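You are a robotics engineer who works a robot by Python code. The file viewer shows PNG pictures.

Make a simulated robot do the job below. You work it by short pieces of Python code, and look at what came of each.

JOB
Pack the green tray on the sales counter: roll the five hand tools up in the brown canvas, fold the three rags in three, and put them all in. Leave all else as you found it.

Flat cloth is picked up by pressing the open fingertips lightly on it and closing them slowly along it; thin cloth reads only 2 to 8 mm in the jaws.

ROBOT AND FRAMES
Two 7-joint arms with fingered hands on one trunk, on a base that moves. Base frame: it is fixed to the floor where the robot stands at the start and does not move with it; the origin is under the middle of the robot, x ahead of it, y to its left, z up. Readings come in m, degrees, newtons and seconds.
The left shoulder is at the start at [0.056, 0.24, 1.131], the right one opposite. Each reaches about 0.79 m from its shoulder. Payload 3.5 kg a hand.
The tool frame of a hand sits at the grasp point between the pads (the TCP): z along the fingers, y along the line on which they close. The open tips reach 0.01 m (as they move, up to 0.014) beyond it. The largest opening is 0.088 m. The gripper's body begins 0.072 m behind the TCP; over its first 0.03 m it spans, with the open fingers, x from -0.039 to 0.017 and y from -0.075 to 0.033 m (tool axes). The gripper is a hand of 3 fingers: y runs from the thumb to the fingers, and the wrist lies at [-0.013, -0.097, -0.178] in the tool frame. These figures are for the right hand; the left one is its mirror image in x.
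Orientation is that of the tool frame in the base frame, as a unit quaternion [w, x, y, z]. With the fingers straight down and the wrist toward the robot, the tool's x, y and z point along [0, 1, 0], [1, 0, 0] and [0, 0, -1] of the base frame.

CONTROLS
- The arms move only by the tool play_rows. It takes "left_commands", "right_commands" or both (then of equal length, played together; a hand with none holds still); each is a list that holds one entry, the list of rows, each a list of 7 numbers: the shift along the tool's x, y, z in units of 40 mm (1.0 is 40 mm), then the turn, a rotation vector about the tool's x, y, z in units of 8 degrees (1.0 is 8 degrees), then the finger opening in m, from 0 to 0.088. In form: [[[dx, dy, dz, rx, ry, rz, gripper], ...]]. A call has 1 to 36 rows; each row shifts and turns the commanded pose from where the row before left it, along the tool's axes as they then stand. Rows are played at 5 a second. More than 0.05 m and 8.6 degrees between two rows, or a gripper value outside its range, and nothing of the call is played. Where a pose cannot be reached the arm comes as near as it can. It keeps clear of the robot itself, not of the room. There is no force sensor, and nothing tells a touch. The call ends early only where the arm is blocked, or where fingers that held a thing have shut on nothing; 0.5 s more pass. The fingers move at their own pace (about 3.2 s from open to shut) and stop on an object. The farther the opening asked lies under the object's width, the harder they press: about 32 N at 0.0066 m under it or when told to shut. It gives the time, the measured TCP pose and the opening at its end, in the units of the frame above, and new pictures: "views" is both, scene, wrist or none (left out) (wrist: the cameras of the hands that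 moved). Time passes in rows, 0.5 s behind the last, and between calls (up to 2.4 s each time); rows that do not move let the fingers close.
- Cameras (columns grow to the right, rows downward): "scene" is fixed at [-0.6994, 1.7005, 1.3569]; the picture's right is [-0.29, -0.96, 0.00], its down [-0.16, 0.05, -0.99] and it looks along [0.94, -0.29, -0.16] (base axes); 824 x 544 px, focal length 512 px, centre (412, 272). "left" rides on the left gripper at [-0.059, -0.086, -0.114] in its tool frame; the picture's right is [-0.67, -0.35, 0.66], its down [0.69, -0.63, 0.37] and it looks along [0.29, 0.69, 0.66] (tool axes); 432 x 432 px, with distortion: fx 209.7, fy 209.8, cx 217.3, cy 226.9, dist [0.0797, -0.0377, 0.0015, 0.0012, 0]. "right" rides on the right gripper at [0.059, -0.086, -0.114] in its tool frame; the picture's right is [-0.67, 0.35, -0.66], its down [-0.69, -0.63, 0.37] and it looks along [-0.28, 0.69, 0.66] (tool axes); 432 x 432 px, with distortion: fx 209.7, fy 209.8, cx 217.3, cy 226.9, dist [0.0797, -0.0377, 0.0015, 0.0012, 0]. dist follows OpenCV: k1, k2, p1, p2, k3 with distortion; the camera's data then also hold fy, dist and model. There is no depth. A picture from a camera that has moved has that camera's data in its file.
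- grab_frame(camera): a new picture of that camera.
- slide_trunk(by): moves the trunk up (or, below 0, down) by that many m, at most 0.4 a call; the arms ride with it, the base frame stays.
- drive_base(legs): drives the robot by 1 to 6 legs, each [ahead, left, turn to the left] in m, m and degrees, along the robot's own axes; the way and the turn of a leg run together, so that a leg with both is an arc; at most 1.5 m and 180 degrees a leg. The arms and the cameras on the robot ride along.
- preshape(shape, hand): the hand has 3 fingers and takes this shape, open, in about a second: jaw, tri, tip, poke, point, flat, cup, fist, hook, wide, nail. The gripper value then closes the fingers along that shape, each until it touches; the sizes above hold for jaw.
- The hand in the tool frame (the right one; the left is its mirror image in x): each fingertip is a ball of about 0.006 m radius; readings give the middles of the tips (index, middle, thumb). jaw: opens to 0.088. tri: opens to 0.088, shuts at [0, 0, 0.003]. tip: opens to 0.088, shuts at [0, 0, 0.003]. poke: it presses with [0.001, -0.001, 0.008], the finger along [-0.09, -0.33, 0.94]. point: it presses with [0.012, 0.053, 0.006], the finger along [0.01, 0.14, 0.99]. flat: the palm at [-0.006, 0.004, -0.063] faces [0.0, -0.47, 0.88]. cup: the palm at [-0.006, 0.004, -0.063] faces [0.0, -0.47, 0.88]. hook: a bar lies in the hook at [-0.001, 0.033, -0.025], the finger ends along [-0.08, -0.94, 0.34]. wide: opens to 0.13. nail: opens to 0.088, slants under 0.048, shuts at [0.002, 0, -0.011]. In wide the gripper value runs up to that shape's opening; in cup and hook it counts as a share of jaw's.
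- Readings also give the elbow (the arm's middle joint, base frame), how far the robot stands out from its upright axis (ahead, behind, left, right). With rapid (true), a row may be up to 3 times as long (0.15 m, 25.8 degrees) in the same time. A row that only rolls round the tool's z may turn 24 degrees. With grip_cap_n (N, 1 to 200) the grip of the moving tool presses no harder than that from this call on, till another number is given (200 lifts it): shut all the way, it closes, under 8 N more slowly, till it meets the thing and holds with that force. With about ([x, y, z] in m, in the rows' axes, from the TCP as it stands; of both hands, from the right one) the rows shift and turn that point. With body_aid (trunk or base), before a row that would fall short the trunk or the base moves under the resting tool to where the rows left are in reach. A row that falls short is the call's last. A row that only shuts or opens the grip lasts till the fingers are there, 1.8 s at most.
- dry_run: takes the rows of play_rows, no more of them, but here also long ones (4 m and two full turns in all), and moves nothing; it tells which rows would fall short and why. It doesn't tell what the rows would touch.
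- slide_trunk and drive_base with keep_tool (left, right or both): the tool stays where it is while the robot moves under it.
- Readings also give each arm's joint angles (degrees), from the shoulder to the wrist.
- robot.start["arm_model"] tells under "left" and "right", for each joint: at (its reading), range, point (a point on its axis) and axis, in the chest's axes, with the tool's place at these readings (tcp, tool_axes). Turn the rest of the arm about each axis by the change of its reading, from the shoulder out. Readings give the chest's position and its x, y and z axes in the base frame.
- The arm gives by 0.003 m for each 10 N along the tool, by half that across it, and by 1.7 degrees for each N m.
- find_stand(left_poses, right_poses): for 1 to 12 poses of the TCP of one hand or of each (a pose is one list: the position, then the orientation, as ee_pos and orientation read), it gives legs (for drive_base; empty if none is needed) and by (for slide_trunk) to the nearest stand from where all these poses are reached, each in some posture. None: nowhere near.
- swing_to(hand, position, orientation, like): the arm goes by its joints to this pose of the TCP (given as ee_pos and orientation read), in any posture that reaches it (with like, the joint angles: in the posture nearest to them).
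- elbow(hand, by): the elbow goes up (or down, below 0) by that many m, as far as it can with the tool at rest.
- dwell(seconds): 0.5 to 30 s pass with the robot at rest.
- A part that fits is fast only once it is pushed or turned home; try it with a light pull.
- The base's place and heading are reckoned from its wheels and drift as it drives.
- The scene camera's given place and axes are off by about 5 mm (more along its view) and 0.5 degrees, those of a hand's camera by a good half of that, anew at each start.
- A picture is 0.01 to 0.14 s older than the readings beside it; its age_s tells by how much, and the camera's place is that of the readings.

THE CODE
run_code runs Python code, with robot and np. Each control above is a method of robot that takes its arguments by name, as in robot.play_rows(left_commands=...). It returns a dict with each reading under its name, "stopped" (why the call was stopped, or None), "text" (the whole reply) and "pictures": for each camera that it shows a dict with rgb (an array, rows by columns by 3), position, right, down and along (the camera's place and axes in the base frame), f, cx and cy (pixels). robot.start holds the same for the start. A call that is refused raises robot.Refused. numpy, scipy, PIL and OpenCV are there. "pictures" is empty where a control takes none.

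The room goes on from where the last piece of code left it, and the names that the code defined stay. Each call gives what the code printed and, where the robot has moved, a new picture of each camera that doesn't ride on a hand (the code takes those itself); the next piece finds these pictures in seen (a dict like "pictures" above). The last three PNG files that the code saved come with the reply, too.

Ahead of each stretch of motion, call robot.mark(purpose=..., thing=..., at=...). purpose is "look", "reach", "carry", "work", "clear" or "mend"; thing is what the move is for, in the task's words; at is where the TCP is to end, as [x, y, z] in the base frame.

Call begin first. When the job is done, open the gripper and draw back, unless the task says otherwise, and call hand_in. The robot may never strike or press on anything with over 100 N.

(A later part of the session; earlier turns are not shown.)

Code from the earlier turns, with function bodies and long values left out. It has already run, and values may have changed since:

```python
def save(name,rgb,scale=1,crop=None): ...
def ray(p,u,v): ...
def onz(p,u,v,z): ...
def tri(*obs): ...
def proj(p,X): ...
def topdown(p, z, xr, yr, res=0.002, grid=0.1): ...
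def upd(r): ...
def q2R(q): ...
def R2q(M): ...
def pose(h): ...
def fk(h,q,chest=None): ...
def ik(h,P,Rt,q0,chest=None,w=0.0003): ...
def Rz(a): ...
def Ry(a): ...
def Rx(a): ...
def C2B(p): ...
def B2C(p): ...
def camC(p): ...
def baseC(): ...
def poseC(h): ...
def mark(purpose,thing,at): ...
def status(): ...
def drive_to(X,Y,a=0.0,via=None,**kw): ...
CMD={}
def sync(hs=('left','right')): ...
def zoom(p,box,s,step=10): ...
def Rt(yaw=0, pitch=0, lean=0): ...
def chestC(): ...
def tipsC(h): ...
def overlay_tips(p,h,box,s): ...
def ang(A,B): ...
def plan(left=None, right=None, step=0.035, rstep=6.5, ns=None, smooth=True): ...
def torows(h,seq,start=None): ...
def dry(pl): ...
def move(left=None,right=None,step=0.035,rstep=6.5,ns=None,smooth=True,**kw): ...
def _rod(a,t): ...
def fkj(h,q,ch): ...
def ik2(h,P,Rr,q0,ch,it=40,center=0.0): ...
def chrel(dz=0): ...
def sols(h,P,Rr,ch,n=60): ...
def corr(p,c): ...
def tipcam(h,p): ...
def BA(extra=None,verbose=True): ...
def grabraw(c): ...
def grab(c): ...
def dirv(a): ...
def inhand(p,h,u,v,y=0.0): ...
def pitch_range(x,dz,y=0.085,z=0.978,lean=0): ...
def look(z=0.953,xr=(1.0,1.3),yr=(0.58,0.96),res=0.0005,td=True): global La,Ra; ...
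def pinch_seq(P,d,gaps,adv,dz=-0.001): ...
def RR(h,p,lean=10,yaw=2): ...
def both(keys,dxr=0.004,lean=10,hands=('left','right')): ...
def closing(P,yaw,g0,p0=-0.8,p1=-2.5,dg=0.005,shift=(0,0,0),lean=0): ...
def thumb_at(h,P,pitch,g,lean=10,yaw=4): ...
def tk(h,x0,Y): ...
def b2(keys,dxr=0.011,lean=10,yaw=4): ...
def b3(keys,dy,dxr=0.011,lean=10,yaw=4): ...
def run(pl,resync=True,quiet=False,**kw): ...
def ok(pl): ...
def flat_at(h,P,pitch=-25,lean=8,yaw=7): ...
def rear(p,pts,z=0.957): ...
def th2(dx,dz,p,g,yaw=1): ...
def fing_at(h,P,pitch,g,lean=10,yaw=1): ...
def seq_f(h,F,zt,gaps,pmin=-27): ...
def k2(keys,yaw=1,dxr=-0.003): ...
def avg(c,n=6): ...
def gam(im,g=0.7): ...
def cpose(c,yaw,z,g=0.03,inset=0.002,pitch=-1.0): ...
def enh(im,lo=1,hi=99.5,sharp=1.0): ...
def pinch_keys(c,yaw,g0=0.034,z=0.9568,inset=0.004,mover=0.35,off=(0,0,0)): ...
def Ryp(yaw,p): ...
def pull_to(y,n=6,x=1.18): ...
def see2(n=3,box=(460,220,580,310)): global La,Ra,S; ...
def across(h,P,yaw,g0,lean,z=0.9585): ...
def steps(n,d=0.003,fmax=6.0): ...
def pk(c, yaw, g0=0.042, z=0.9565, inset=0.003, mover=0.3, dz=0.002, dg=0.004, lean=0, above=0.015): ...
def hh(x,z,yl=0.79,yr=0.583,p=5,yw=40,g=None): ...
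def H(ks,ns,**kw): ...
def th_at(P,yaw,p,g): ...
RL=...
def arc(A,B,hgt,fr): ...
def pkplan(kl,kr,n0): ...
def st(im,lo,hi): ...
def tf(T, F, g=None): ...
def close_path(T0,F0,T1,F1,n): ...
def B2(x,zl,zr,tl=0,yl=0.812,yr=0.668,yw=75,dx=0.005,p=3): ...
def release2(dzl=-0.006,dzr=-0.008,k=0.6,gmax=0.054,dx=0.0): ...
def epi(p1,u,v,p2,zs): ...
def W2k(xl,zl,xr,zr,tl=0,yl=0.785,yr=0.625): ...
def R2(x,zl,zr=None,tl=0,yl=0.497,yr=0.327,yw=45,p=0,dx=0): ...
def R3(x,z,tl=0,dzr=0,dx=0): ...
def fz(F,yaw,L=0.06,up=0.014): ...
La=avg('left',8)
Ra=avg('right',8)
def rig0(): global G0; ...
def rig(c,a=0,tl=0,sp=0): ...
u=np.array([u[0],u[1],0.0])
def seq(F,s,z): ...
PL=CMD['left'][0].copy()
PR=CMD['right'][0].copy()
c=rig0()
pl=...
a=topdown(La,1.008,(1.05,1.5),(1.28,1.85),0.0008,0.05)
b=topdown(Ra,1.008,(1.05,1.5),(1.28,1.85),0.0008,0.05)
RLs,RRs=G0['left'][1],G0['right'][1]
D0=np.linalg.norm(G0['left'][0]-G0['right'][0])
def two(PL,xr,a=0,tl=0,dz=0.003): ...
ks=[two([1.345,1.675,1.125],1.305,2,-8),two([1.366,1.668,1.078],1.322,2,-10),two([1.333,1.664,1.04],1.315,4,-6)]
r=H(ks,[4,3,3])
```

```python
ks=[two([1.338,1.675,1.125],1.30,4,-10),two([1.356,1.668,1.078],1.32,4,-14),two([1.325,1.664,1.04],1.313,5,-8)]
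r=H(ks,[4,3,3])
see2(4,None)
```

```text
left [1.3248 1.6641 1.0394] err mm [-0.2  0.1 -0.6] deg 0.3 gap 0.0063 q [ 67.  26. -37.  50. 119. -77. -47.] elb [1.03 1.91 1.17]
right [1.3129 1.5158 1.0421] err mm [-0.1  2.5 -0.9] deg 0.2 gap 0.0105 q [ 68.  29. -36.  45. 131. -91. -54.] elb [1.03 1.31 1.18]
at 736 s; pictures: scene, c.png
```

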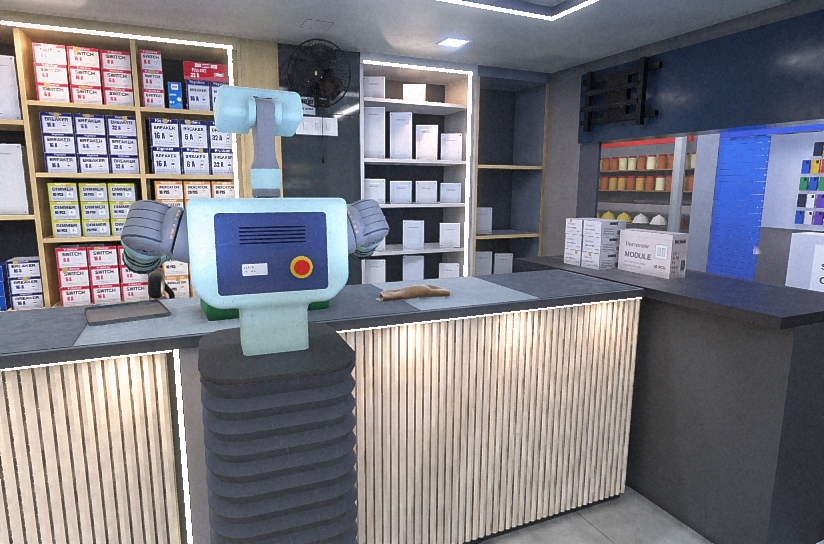

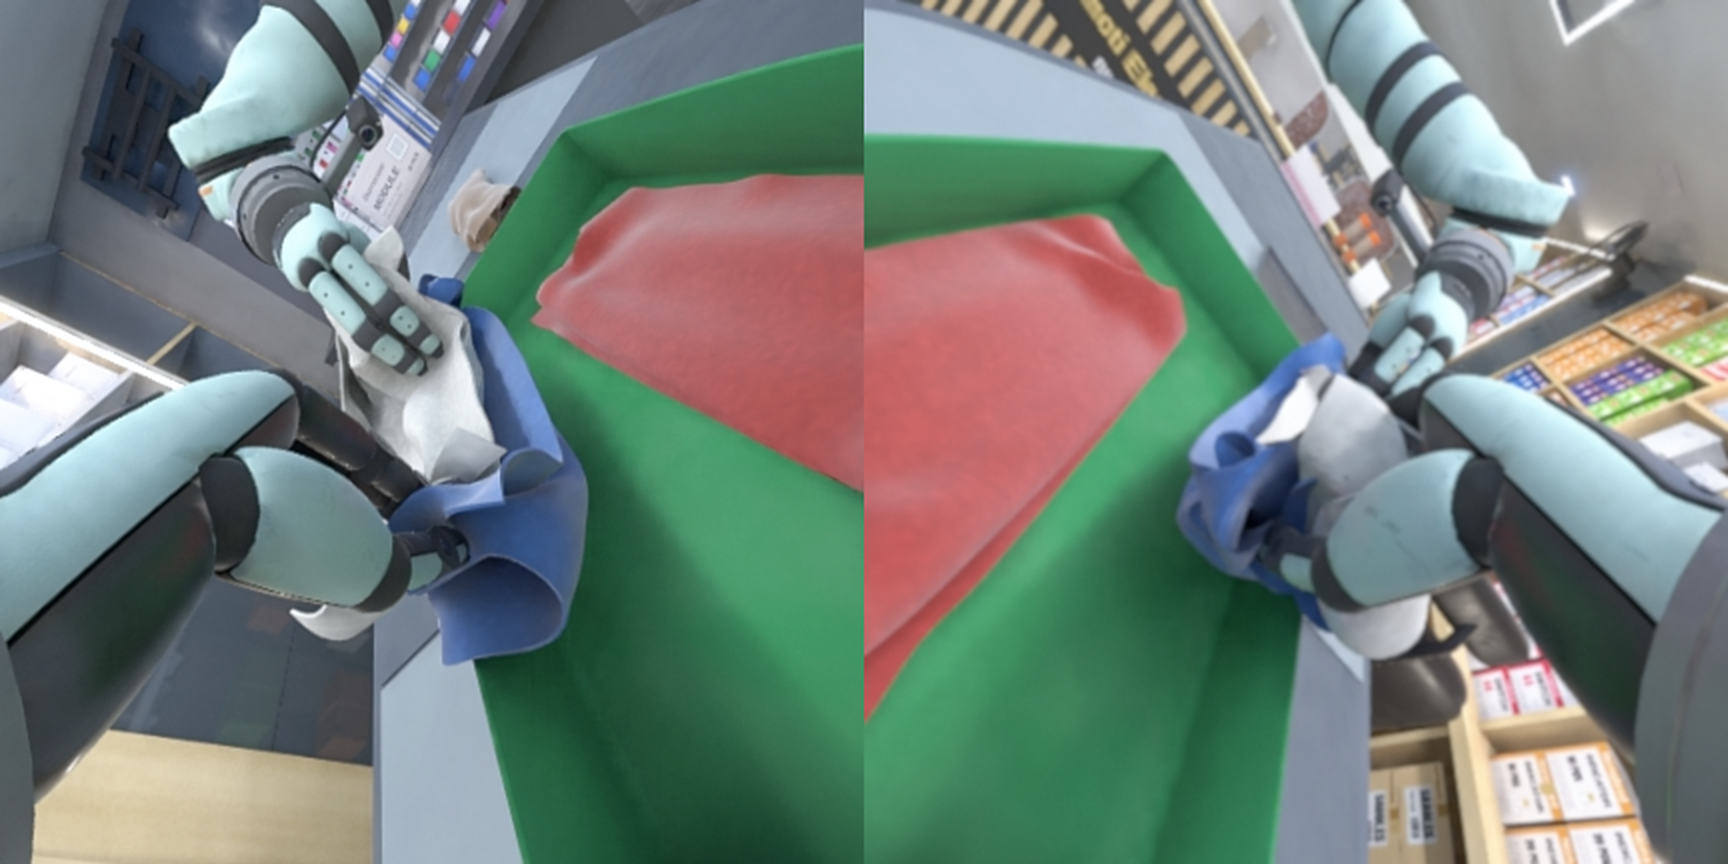

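```python
D0-=0.002
ks=[two([1.302,1.661,1.012],1.302,5.8,-4),two([1.288,1.659,0.988],1.294,5.8,-2)]
r=H(ks,[3,3])
see2(4,None)
```

```text
left [1.2882 1.6596 0.9875] err mm [ 0.2  0.6 -0.5] deg 0.2 gap 0.006 q [ 60.  27. -41.  57. 120. -73. -44.] elb [1.01 1.92 1.14]
right [1.2944 1.5114 0.9909] err mm [ 0.4  1.4 -0.1] deg 0.1 gap 0.0105 q [ 65.  27. -36.  40. 132. -94. -56.] elb [1.02 1.32 1.16]
at 739 s; pictures: scene, c.png
```

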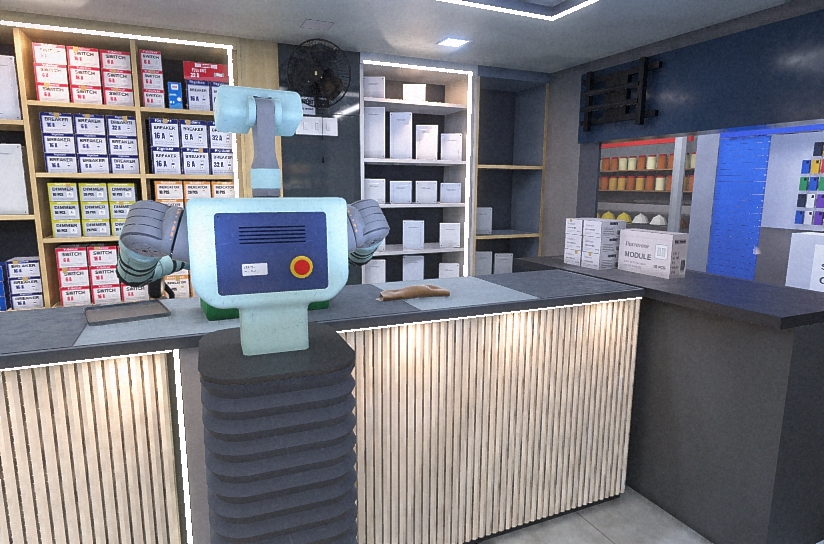

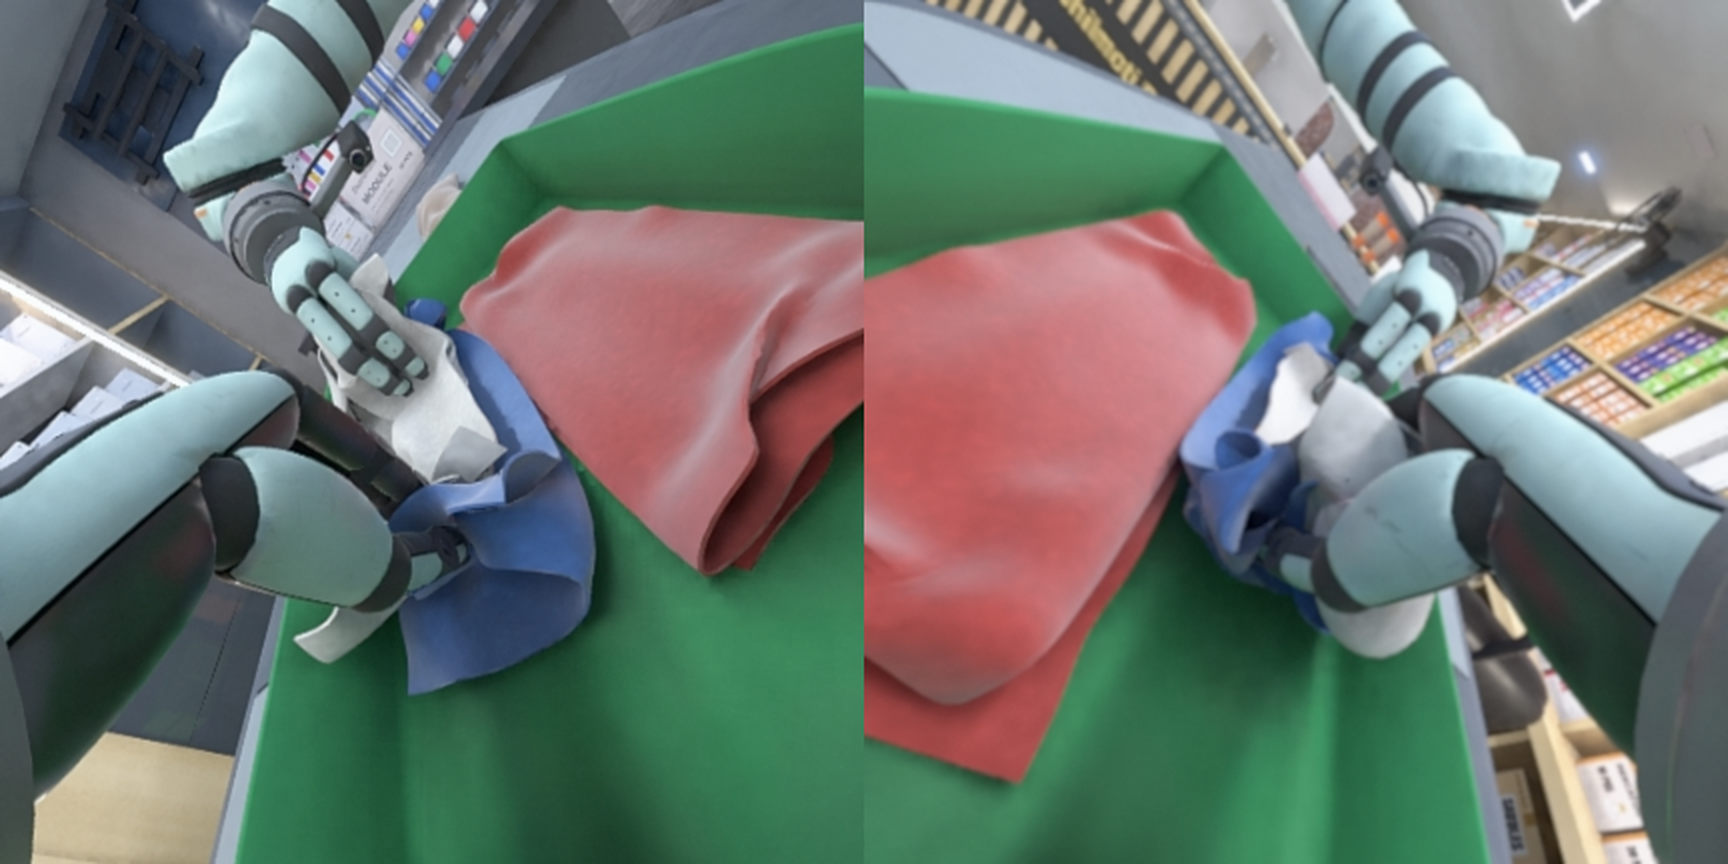

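```python
def seq2(F,s,z,z2,out):
    F=np.array([F[0],F[1],z]);o=u*s;up=np.array([0,0,1.0]);dz=z2-z
    return [tf(F+o*0.034-up*0.005,F),tf(F+o*0.05-up*0.004,F),tf(F+o*0.06+up*0.003,F+o*0.002),
            tf(F+o*(0.06+0.15*out)+up*(0.010+0.3*dz),F+o*0.33*out+up*0.3*dz),tf(F+o*(0.66*out+0.034)+up*(0.011+0.6*dz),F+o*0.66*out+up*0.6*dz),
            tf(F+o*(out+0.03)+up*(0.011+dz),F+o*out+up*dz),tf(F+o*(out+0.03)+up*(0.055+dz),F+o*out+up*(0.045+dz))]
ks=[two([1.294,1.659,0.9715],1.300,5.8,0)]
r=H(ks,[3]);print(tipsC('left'),tipsC('right'))
tl_=tipsC('left');tr_=tipsC('right')
FLs=tl_[:2].mean(0)-[0.002,0.0012,0];FRs=tr_[:2].mean(0)-[0.002,0.0012,0]
mark('clear','folded blue and white rags: let go and smooth their ends',[1.27,1.72,1.11])
kl=seq2(FLs,1,0.9695,0.970,0.058)+[([1.27,1.73,1.11],RL(-70,0,15),0.05)]
kr=seq2(FRs,-1,0.974,0.981,0.055)+[([1.28,1.44,1.11],RL(76,0,15),0.05)]
pl=plan(left=kl,right=kr,ns=[3,3,2,3,2,2,2,3],smooth=False)
print(ok(pl),[round(max(ang(a[1],b[1]) for a,b in zip([CMD[h]]+s[:-1],s)),1) for h,s in pl.items()])
```

```text
left [1.2935 1.6596 0.9736] err mm [-0.5  0.6  2.1] deg 0.3 gap 0.0063 q [ 62.  24. -40.  48. 122. -76. -47.] elb [1.02 1.9  1.14]
right [1.3006 1.5117 0.9753] err mm [0.6 1.7 0.8] deg 0.2 gap 0.0105 q [ 71.  20. -35.  20. 134. -98. -63.] elb [1.04 1.36 1.18]
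[[1.2936 1.6481 0.9728]
 [1.3038 1.6487 0.9742]
 [1.2937 1.6618 0.9728]] [[1.2937 1.5256 0.975 ]
 [1.3083 1.5268 0.9754]
 [1.2995 1.5067 0.9735]]
True [np.float64(4.8), np.float64(6.6)]
at 740 s; pictures: scene
```

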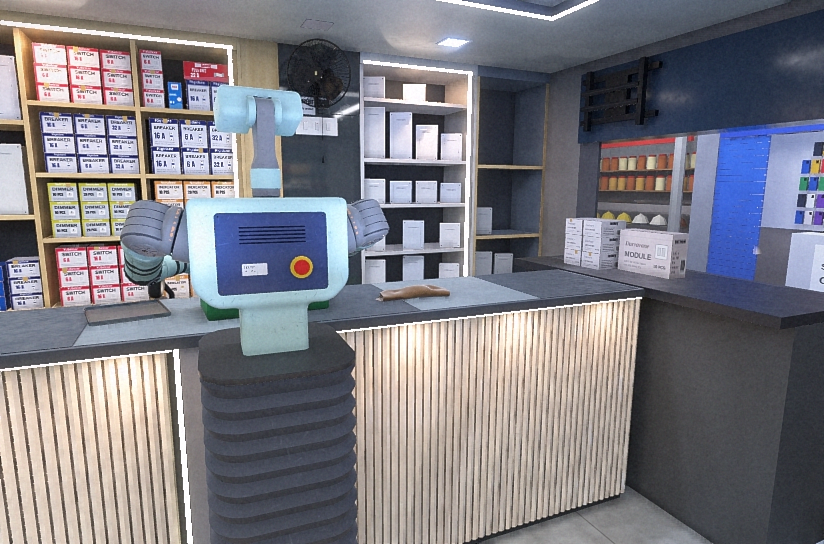

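```python
kl=seq2(FLs,1,0.973,0.971,0.058)+[([1.27,1.73,1.11],RL(-70,0,15),0.05)]
kr=seq2(FRs-[0.003,0,0],-1,0.976,0.981,0.055)+[([1.28,1.44,1.11],RL(76,0,15),0.05)]
pl=plan(left=kl,right=kr,ns=[3,3,2,3,2,2,2,3],smooth=False)
if ok(pl): run(pl)
see2(5,None)
a=topdown(La,0.975,(1.1,1.42),(1.36,1.80),0.0006,0.05);b=topdown(Ra,0.975,(1.1,1.42),(1.36,1.80),0.0006,0.05)
save('b.png',np.hstack([np.array(a),np.array(b)]))
```

```text
left [1.2687 1.7308 1.1103] err mm [-1.3  0.8  0.3] deg 0.3 gap 0.0486 q [ 82.  40. -56.  68. 122. -98.   3.] elb [1.03 1.95 1.26]
right [1.2798 1.4405 1.1105] err mm [-0.2  0.5  0.5] deg 0.2 gap 0.0483 q [  79.   43.  -53.   63.  126. -104.   -9.] elb [1.03 1.26 1.25]
at 744 s; pictures: scene, c.png, b.png
```

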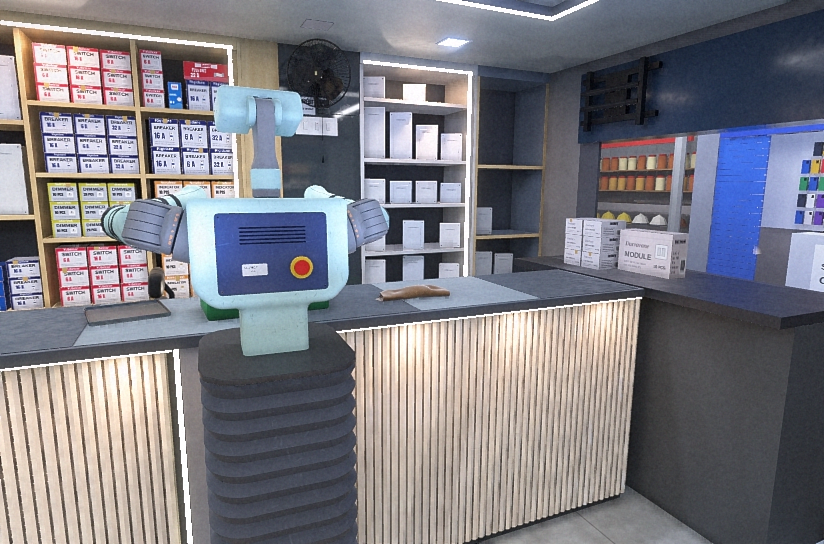

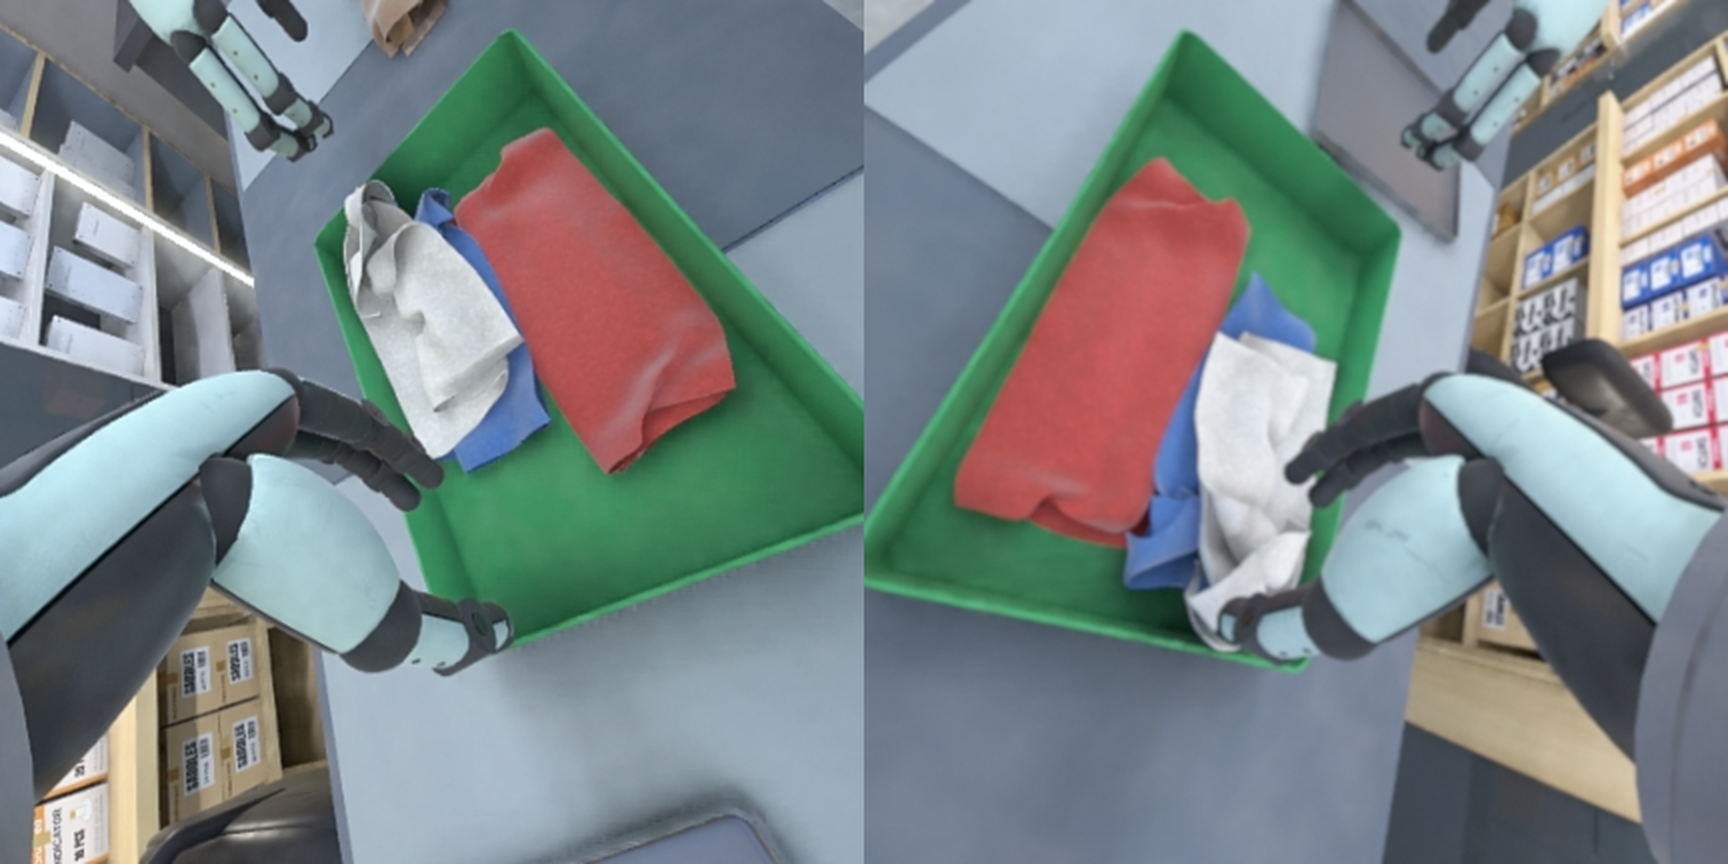

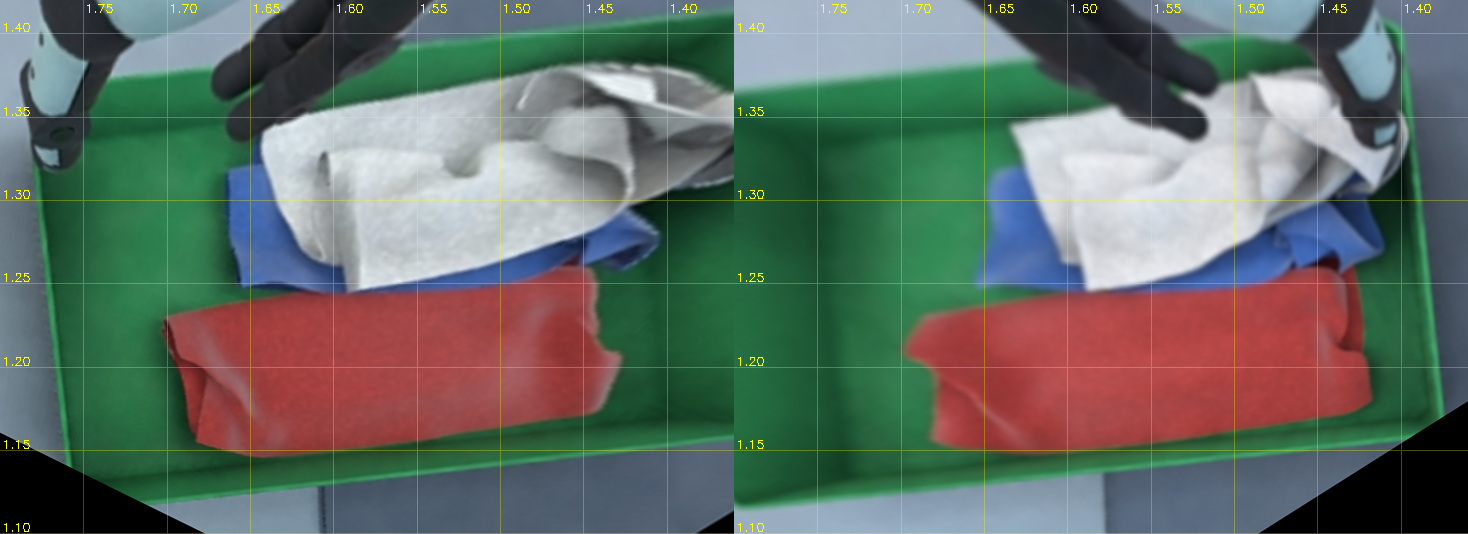

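```python
La=avg('left',8);Ra=avg('right',8)
save('a.png',np.hstack([st(zoom(La,(150,80,285,245),6),15,235),st(zoom(Ra,(120,170,255,335),6),15,235)]))
S=avg('scene',4);save('b.png',zoom(S,(190,275,345,330),8))
print('white corner L',tri((La,437/2,456/2),(Ra,(1335-864)/2,365/2)))
print('top hem corner',tri((La,522/2,340/2),(Ra,(1219-864)/2,333/2)))
for z in (0.99,1.0,1.01,1.02,1.03): print(z,onz(La,378/2,181/2,z).round(3),proj(Ra,onz(La,378/2,181/2,z)).round(0),'|',onz(La,415/2,222/2,z).round(3),proj(Ra,onz(La,415/2,222/2,z)).round(0))
```

```text
white corner L (array([1.3457, 1.638 , 0.9657]), [0.0037790860376953036, 0.0037790860376957737])
top hem corner (array([1.2472, 1.5897, 0.9723]), [0.0010427112040887697, 0.001042711204088311])
0.99 [1.311 1.374 0.99 ] [[152. 341.]] | [1.289 1.447 0.99 ] [[164. 268.]]
1.0 [1.307 1.389 1.   ] [[157. 326.]] | [1.285 1.46  1.   ] [[169. 257.]]
1.01 [1.302 1.405 1.01 ] [[163. 311.]] | [1.282 1.472 1.01 ] [[174. 245.]]
1.02 [1.297 1.42  1.02 ] [[169. 295.]] | [1.278 1.485 1.02 ] [[179. 233.]]
1.03 [1.293 1.436 1.03 ] [[175. 279.]] | [1.274 1.497 1.03 ] [[184. 220.]]
at 744 s; pictures: a.png, b.png
```

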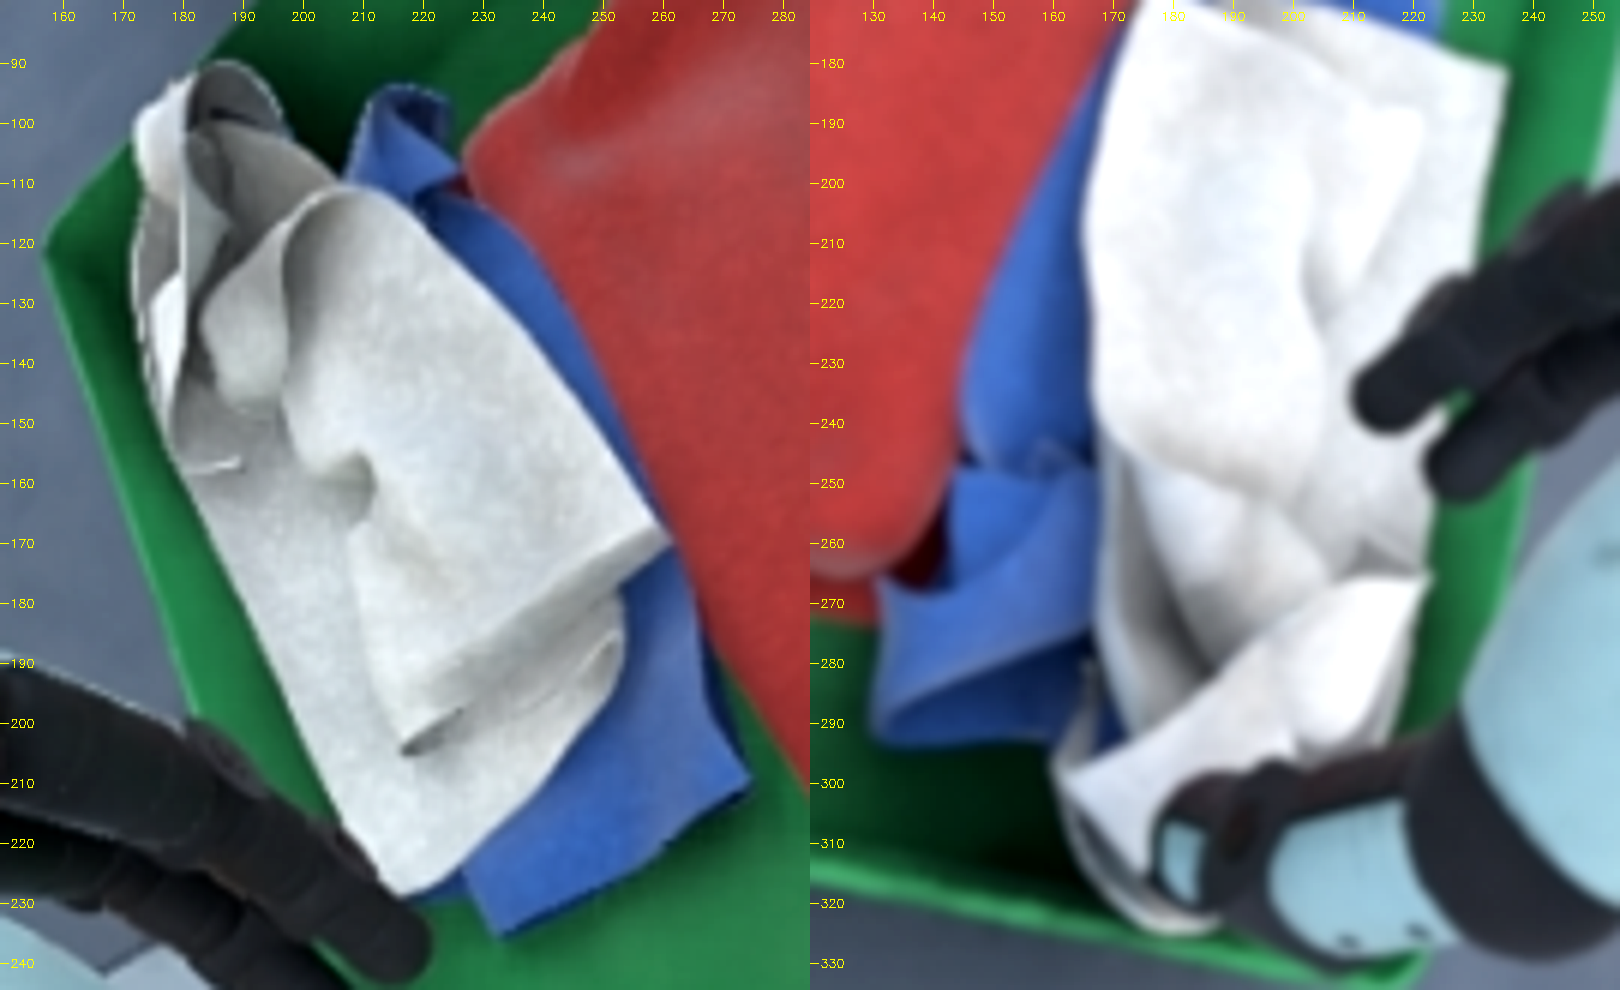

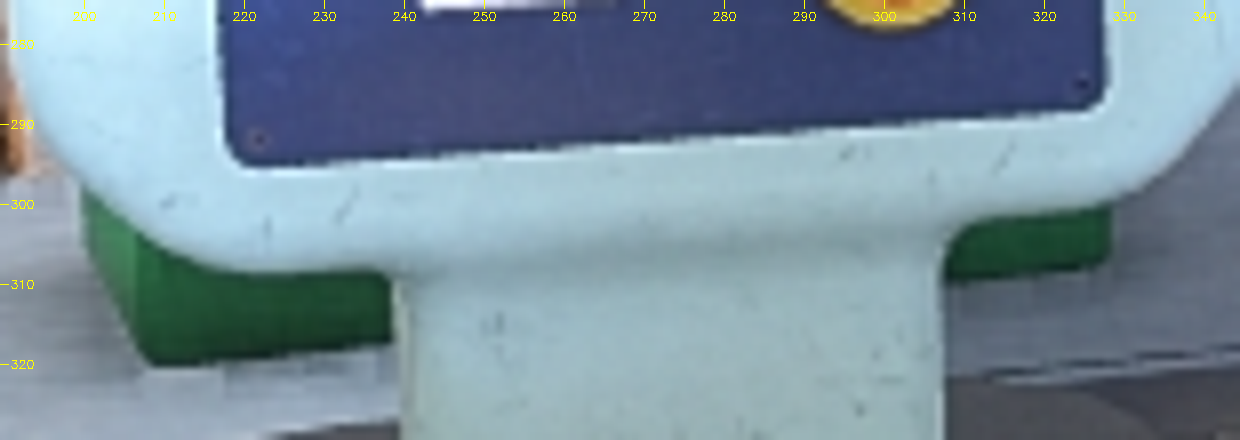

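```python
mark('work','white and blue rags: settle them in the tray',[1.285,1.655,0.972])
F0=np.array([1.287,1.572,0.9655]);F1=F0+u*0.052
l=[fz(F0+[0,0,0.035],-82,0.045,0.012),fz(F0,-82,0.045,0.012),fz(F1,-82,0.045,0.012)]
r_=[([1.275,1.43,1.085],RL(76,0,15),0.035),None,None]
pl=plan(left=l,right=r_,ns=[6,3,6])
if ok(pl): run(pl)
print(tipsC('left'))
see2(5,None)
a=topdown(La,0.975,(1.1,1.42),(1.36,1.80),0.0006,0.05);b=topdown(Ra,0.975,(1.1,1.42),(1.36,1.80),0.0006,0.05)
save('b.png',np.hstack([np.array(a),np.array(b)]))
```

```text
left [1.2789 1.6445 0.974 ] err mm [ 0.1 -0.1  0.1] deg 0.2 gap 0.0345 q [ 76.  19. -59.  47. 111. -85. -21.] elb [1.04 1.86 1.19]
right [1.2747 1.4313 1.0849] err mm [-0.3  1.3 -0.1] deg 0.1 gap 0.0354 q [  76.   44.  -52.   66.  124. -101.  -10.] elb [1.02 1.25 1.24]
[[1.2773 1.6239 0.9658]
 [1.2904 1.6243 0.9657]
 [1.2751 1.6668 0.9777]]
at 748 s; pictures: scene, c.png, b.png
```

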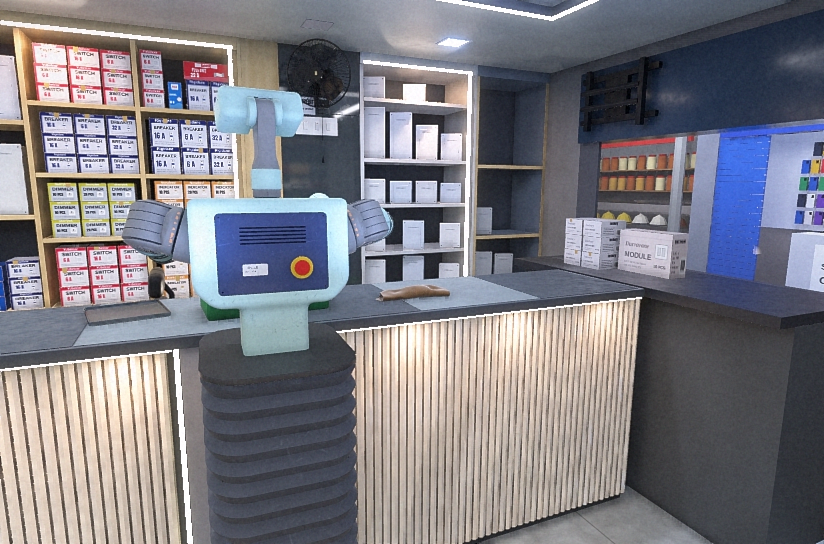

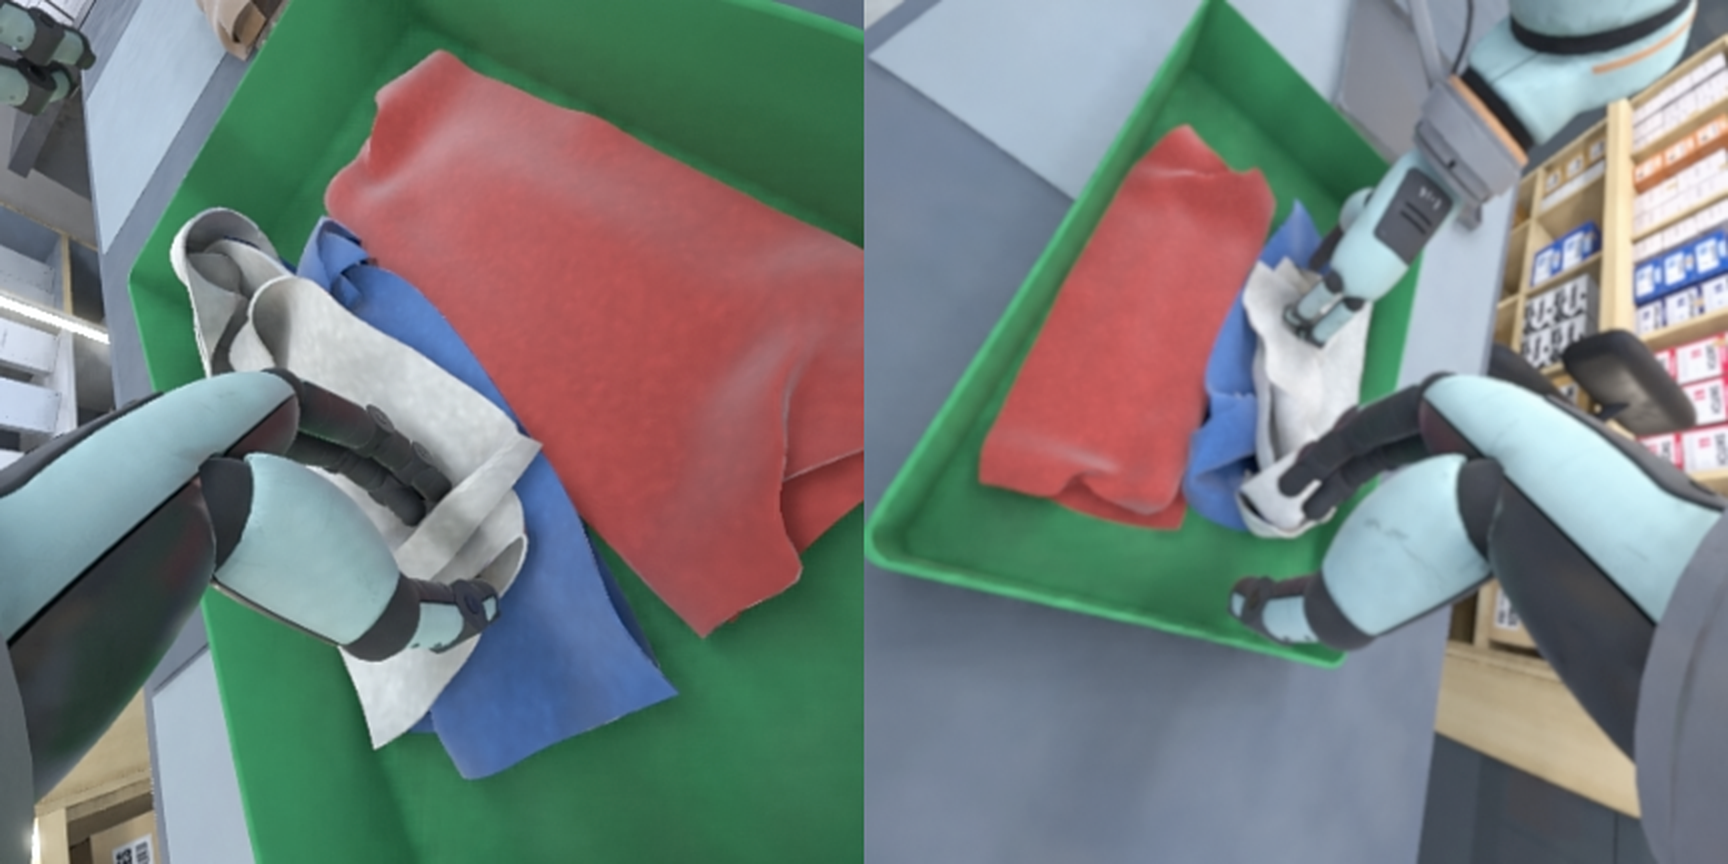

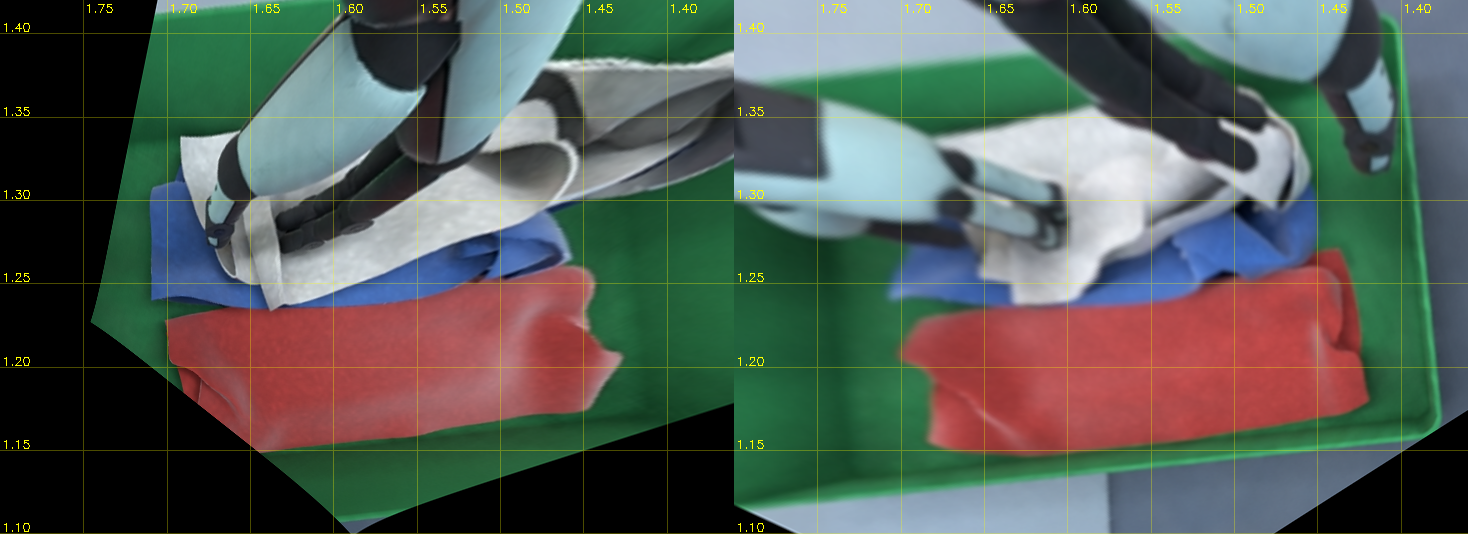

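```python
La=avg('left',8);Ra=avg('right',8)
save('a.png',np.hstack([st(zoom(La,(75,90,205,210),7),15,235),st(zoom(Ra,(140,160,270,280),7),15,235)]))
for (u_,v_) in [(218,209),(178,245),(300,279)]:
    print([(z,onz(La,u_/2,v_/2,z).round(3)[:2].tolist(),proj(Ra,onz(La,u_/2,v_/2,z)).round(0)[0].tolist()) for z in (0.98,0.99,1.0,1.01)])
```

```text
[(0.98, [1.327, 1.367], [174.0, 348.0]), (0.99, [1.318, 1.393], [181.0, 321.0]), (1.0, [1.308, 1.419], [188.0, 293.0]), (1.01, [1.299, 1.446], [194.0, 266.0])]
[(0.98, [1.374, 1.347], [203.0, 380.0]), (0.99, [1.361, 1.375], [207.0, 351.0]), (1.0, [1.348, 1.403], [211.0, 321.0]), (1.01, [1.334, 1.431], [215.0, 292.0])]
[(0.98, [1.29, 1.488], [190.0, 233.0]), (0.99, [1.283, 1.504], [194.0, 217.0]), (1.0, [1.277, 1.521], [199.0, 202.0]), (1.01, [1.271, 1.537], [204.0, 186.0])]
at 748 s; pictures: a.png
```

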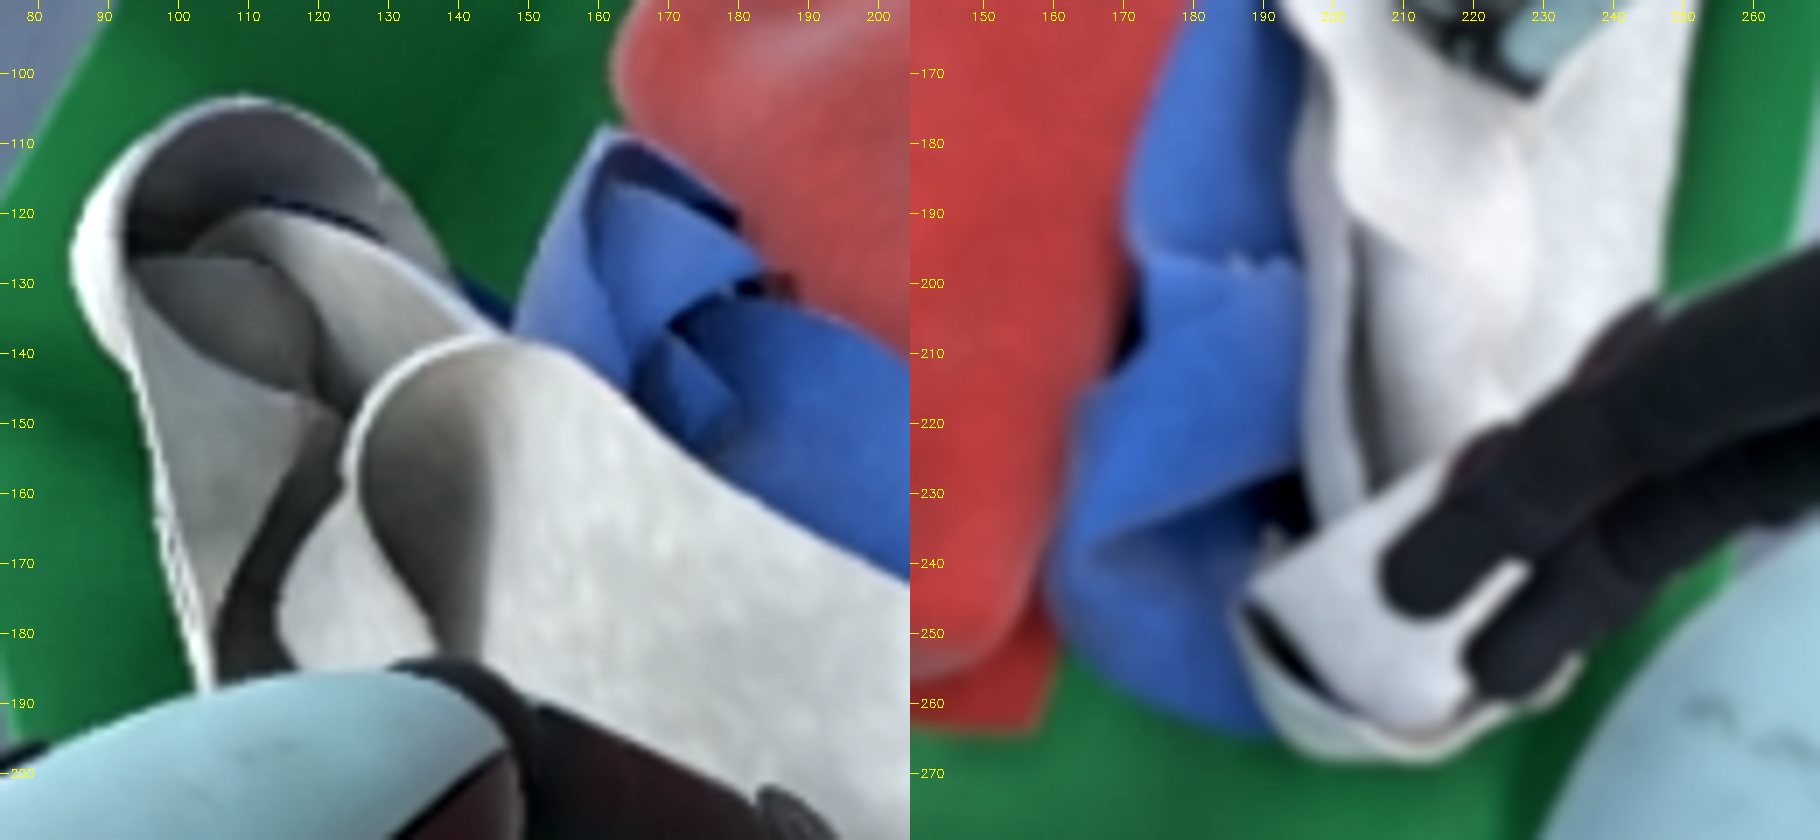

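```python
mark('work','white rag: flatten its right end',[1.32,1.425,0.972])
def fr(x,y,z): return fz([x,y,z],84,0.026,0.008)
def fl(d,z=0.9622): return fz(np.array([F1[0],F1[1],z])+u*d,-82,0.045,0.012)
r_=[fr(1.312,1.512,1.025),fr(1.313,1.51,0.985),fr(1.318,1.475,0.981),fr(1.322,1.452,0.972),fr(1.324,1.438,0.966)]
l=[fl(0),fl(0),fl(0.008),fl(0.016),fl(0.02)]
pl=plan(left=l,right=r_,ns=[5,3,4,3,2])
if ok(pl): run(pl)
print(tipsC('left'),tipsC('right'))
see2(5,None)
```

```text
left [1.2769 1.6638 0.9736] err mm [ 0.1 -0.7  3. ] deg 0.5 gap 0.0348 q [ 74.  22. -58.  50. 111. -86. -21.] elb [1.04 1.87 1.19]
right [1.3228 1.4323 0.9753] err mm [-0.   5.9  2.9] deg 0.6 gap 0.0126 q [ 77.  23. -49.  22. 115. -96. -47.] elb [1.04 1.36 1.21]
[[1.2749 1.6442 0.9658]
 [1.2887 1.6419 0.9649]
 [1.2731 1.6861 0.9771]] [[1.3198 1.4464 0.9672]
 [1.3325 1.443  0.9688]
 [1.3209 1.4181 0.976 ]]
at 753 s; pictures: scene, c.png
```

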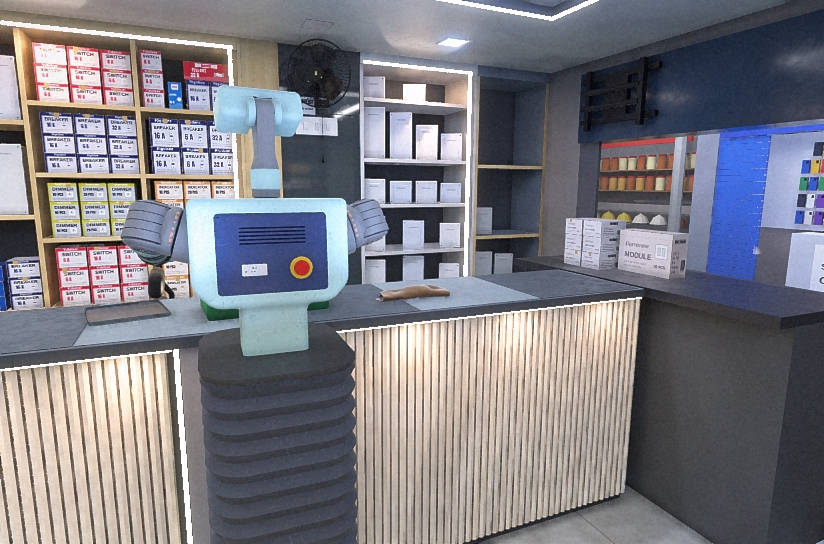

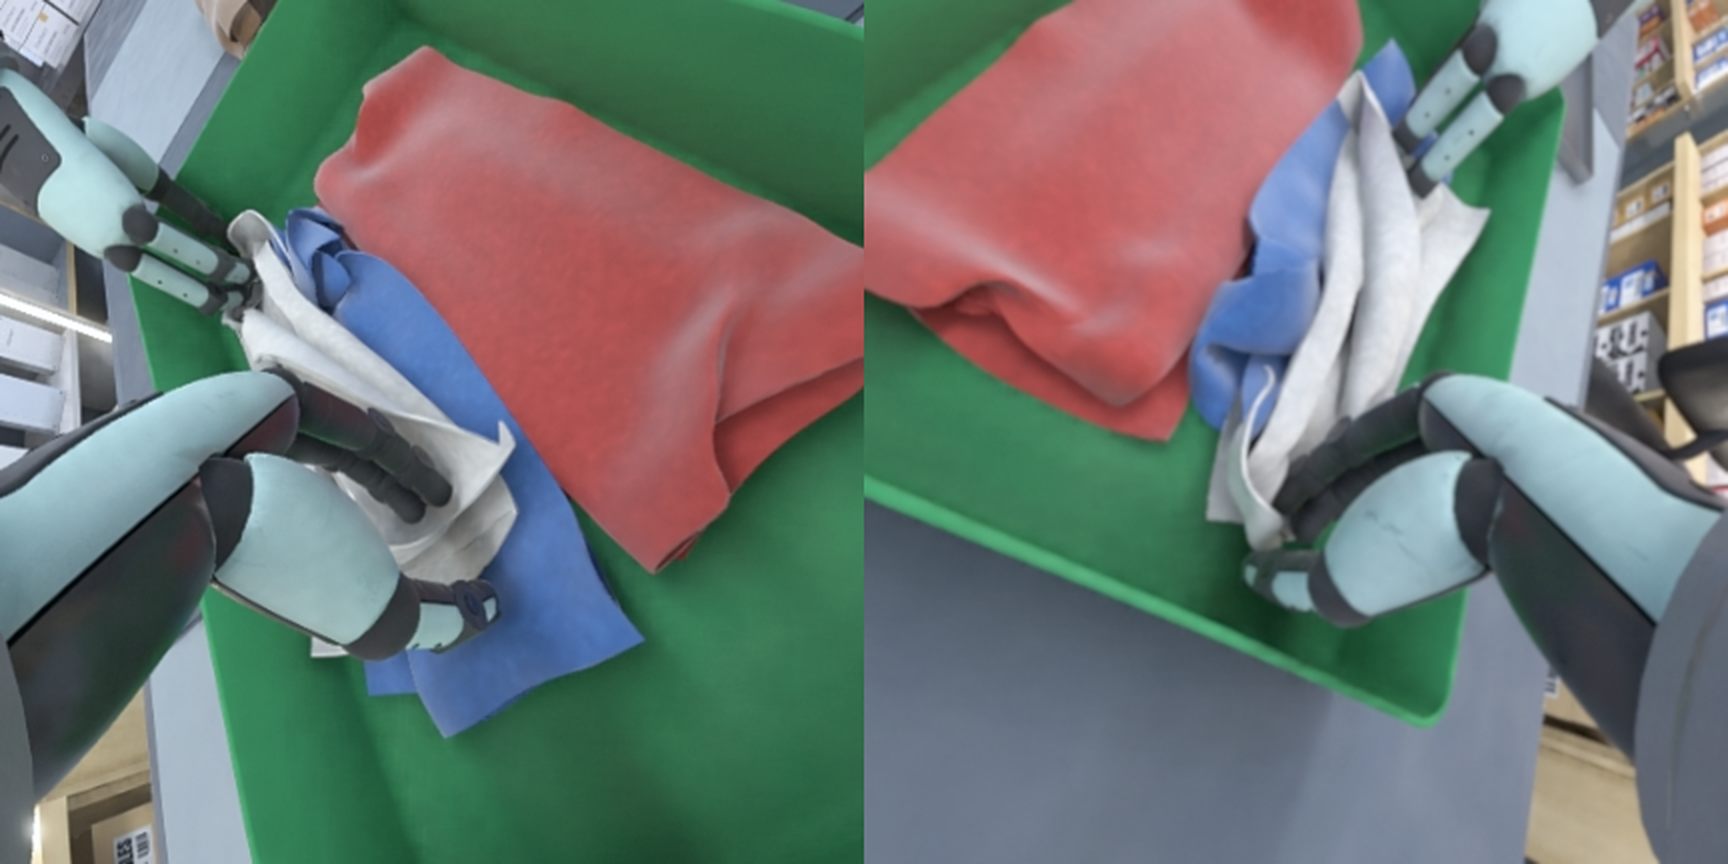

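```python
status()
print({h:(CMD[h][0].round(4),CMD[h][2]) for h in CMD})
see2(4,None)
```

```text
t 752.3 stopped None baseC [0.704  1.6147 0.05  ] chest [0.6908 1.6162 1.2519] trunk [-0.328, 0.127] out [0.68, 0.26, 0.33, 0.32]
  left [1.2769 1.6638 0.9736] y [ 0.14 -0.96 -0.24] z [-0.03  0.24 -0.97] gap 0.0348 [74.1, 22.5, -58.2, 50.4, 111.0, -85.6, -21.1] elb [1.039 1.874 1.187]
  right [1.3228 1.4323 0.9753] y [ 0.1   0.96 -0.26] z [-0.03 -0.26 -0.97] gap 0.0126 [77.1, 22.9, -48.8, 21.8, 114.9, -95.7, -46.9] elb [1.044 1.356 1.208]
{'left': (array([1.2768, 1.6645, 0.9706]), 0.03299999999999996), 'right': (array([1.3228, 1.4264, 0.9724]), 0.013999999999999995)}
at 753 s; pictures: c.png
```

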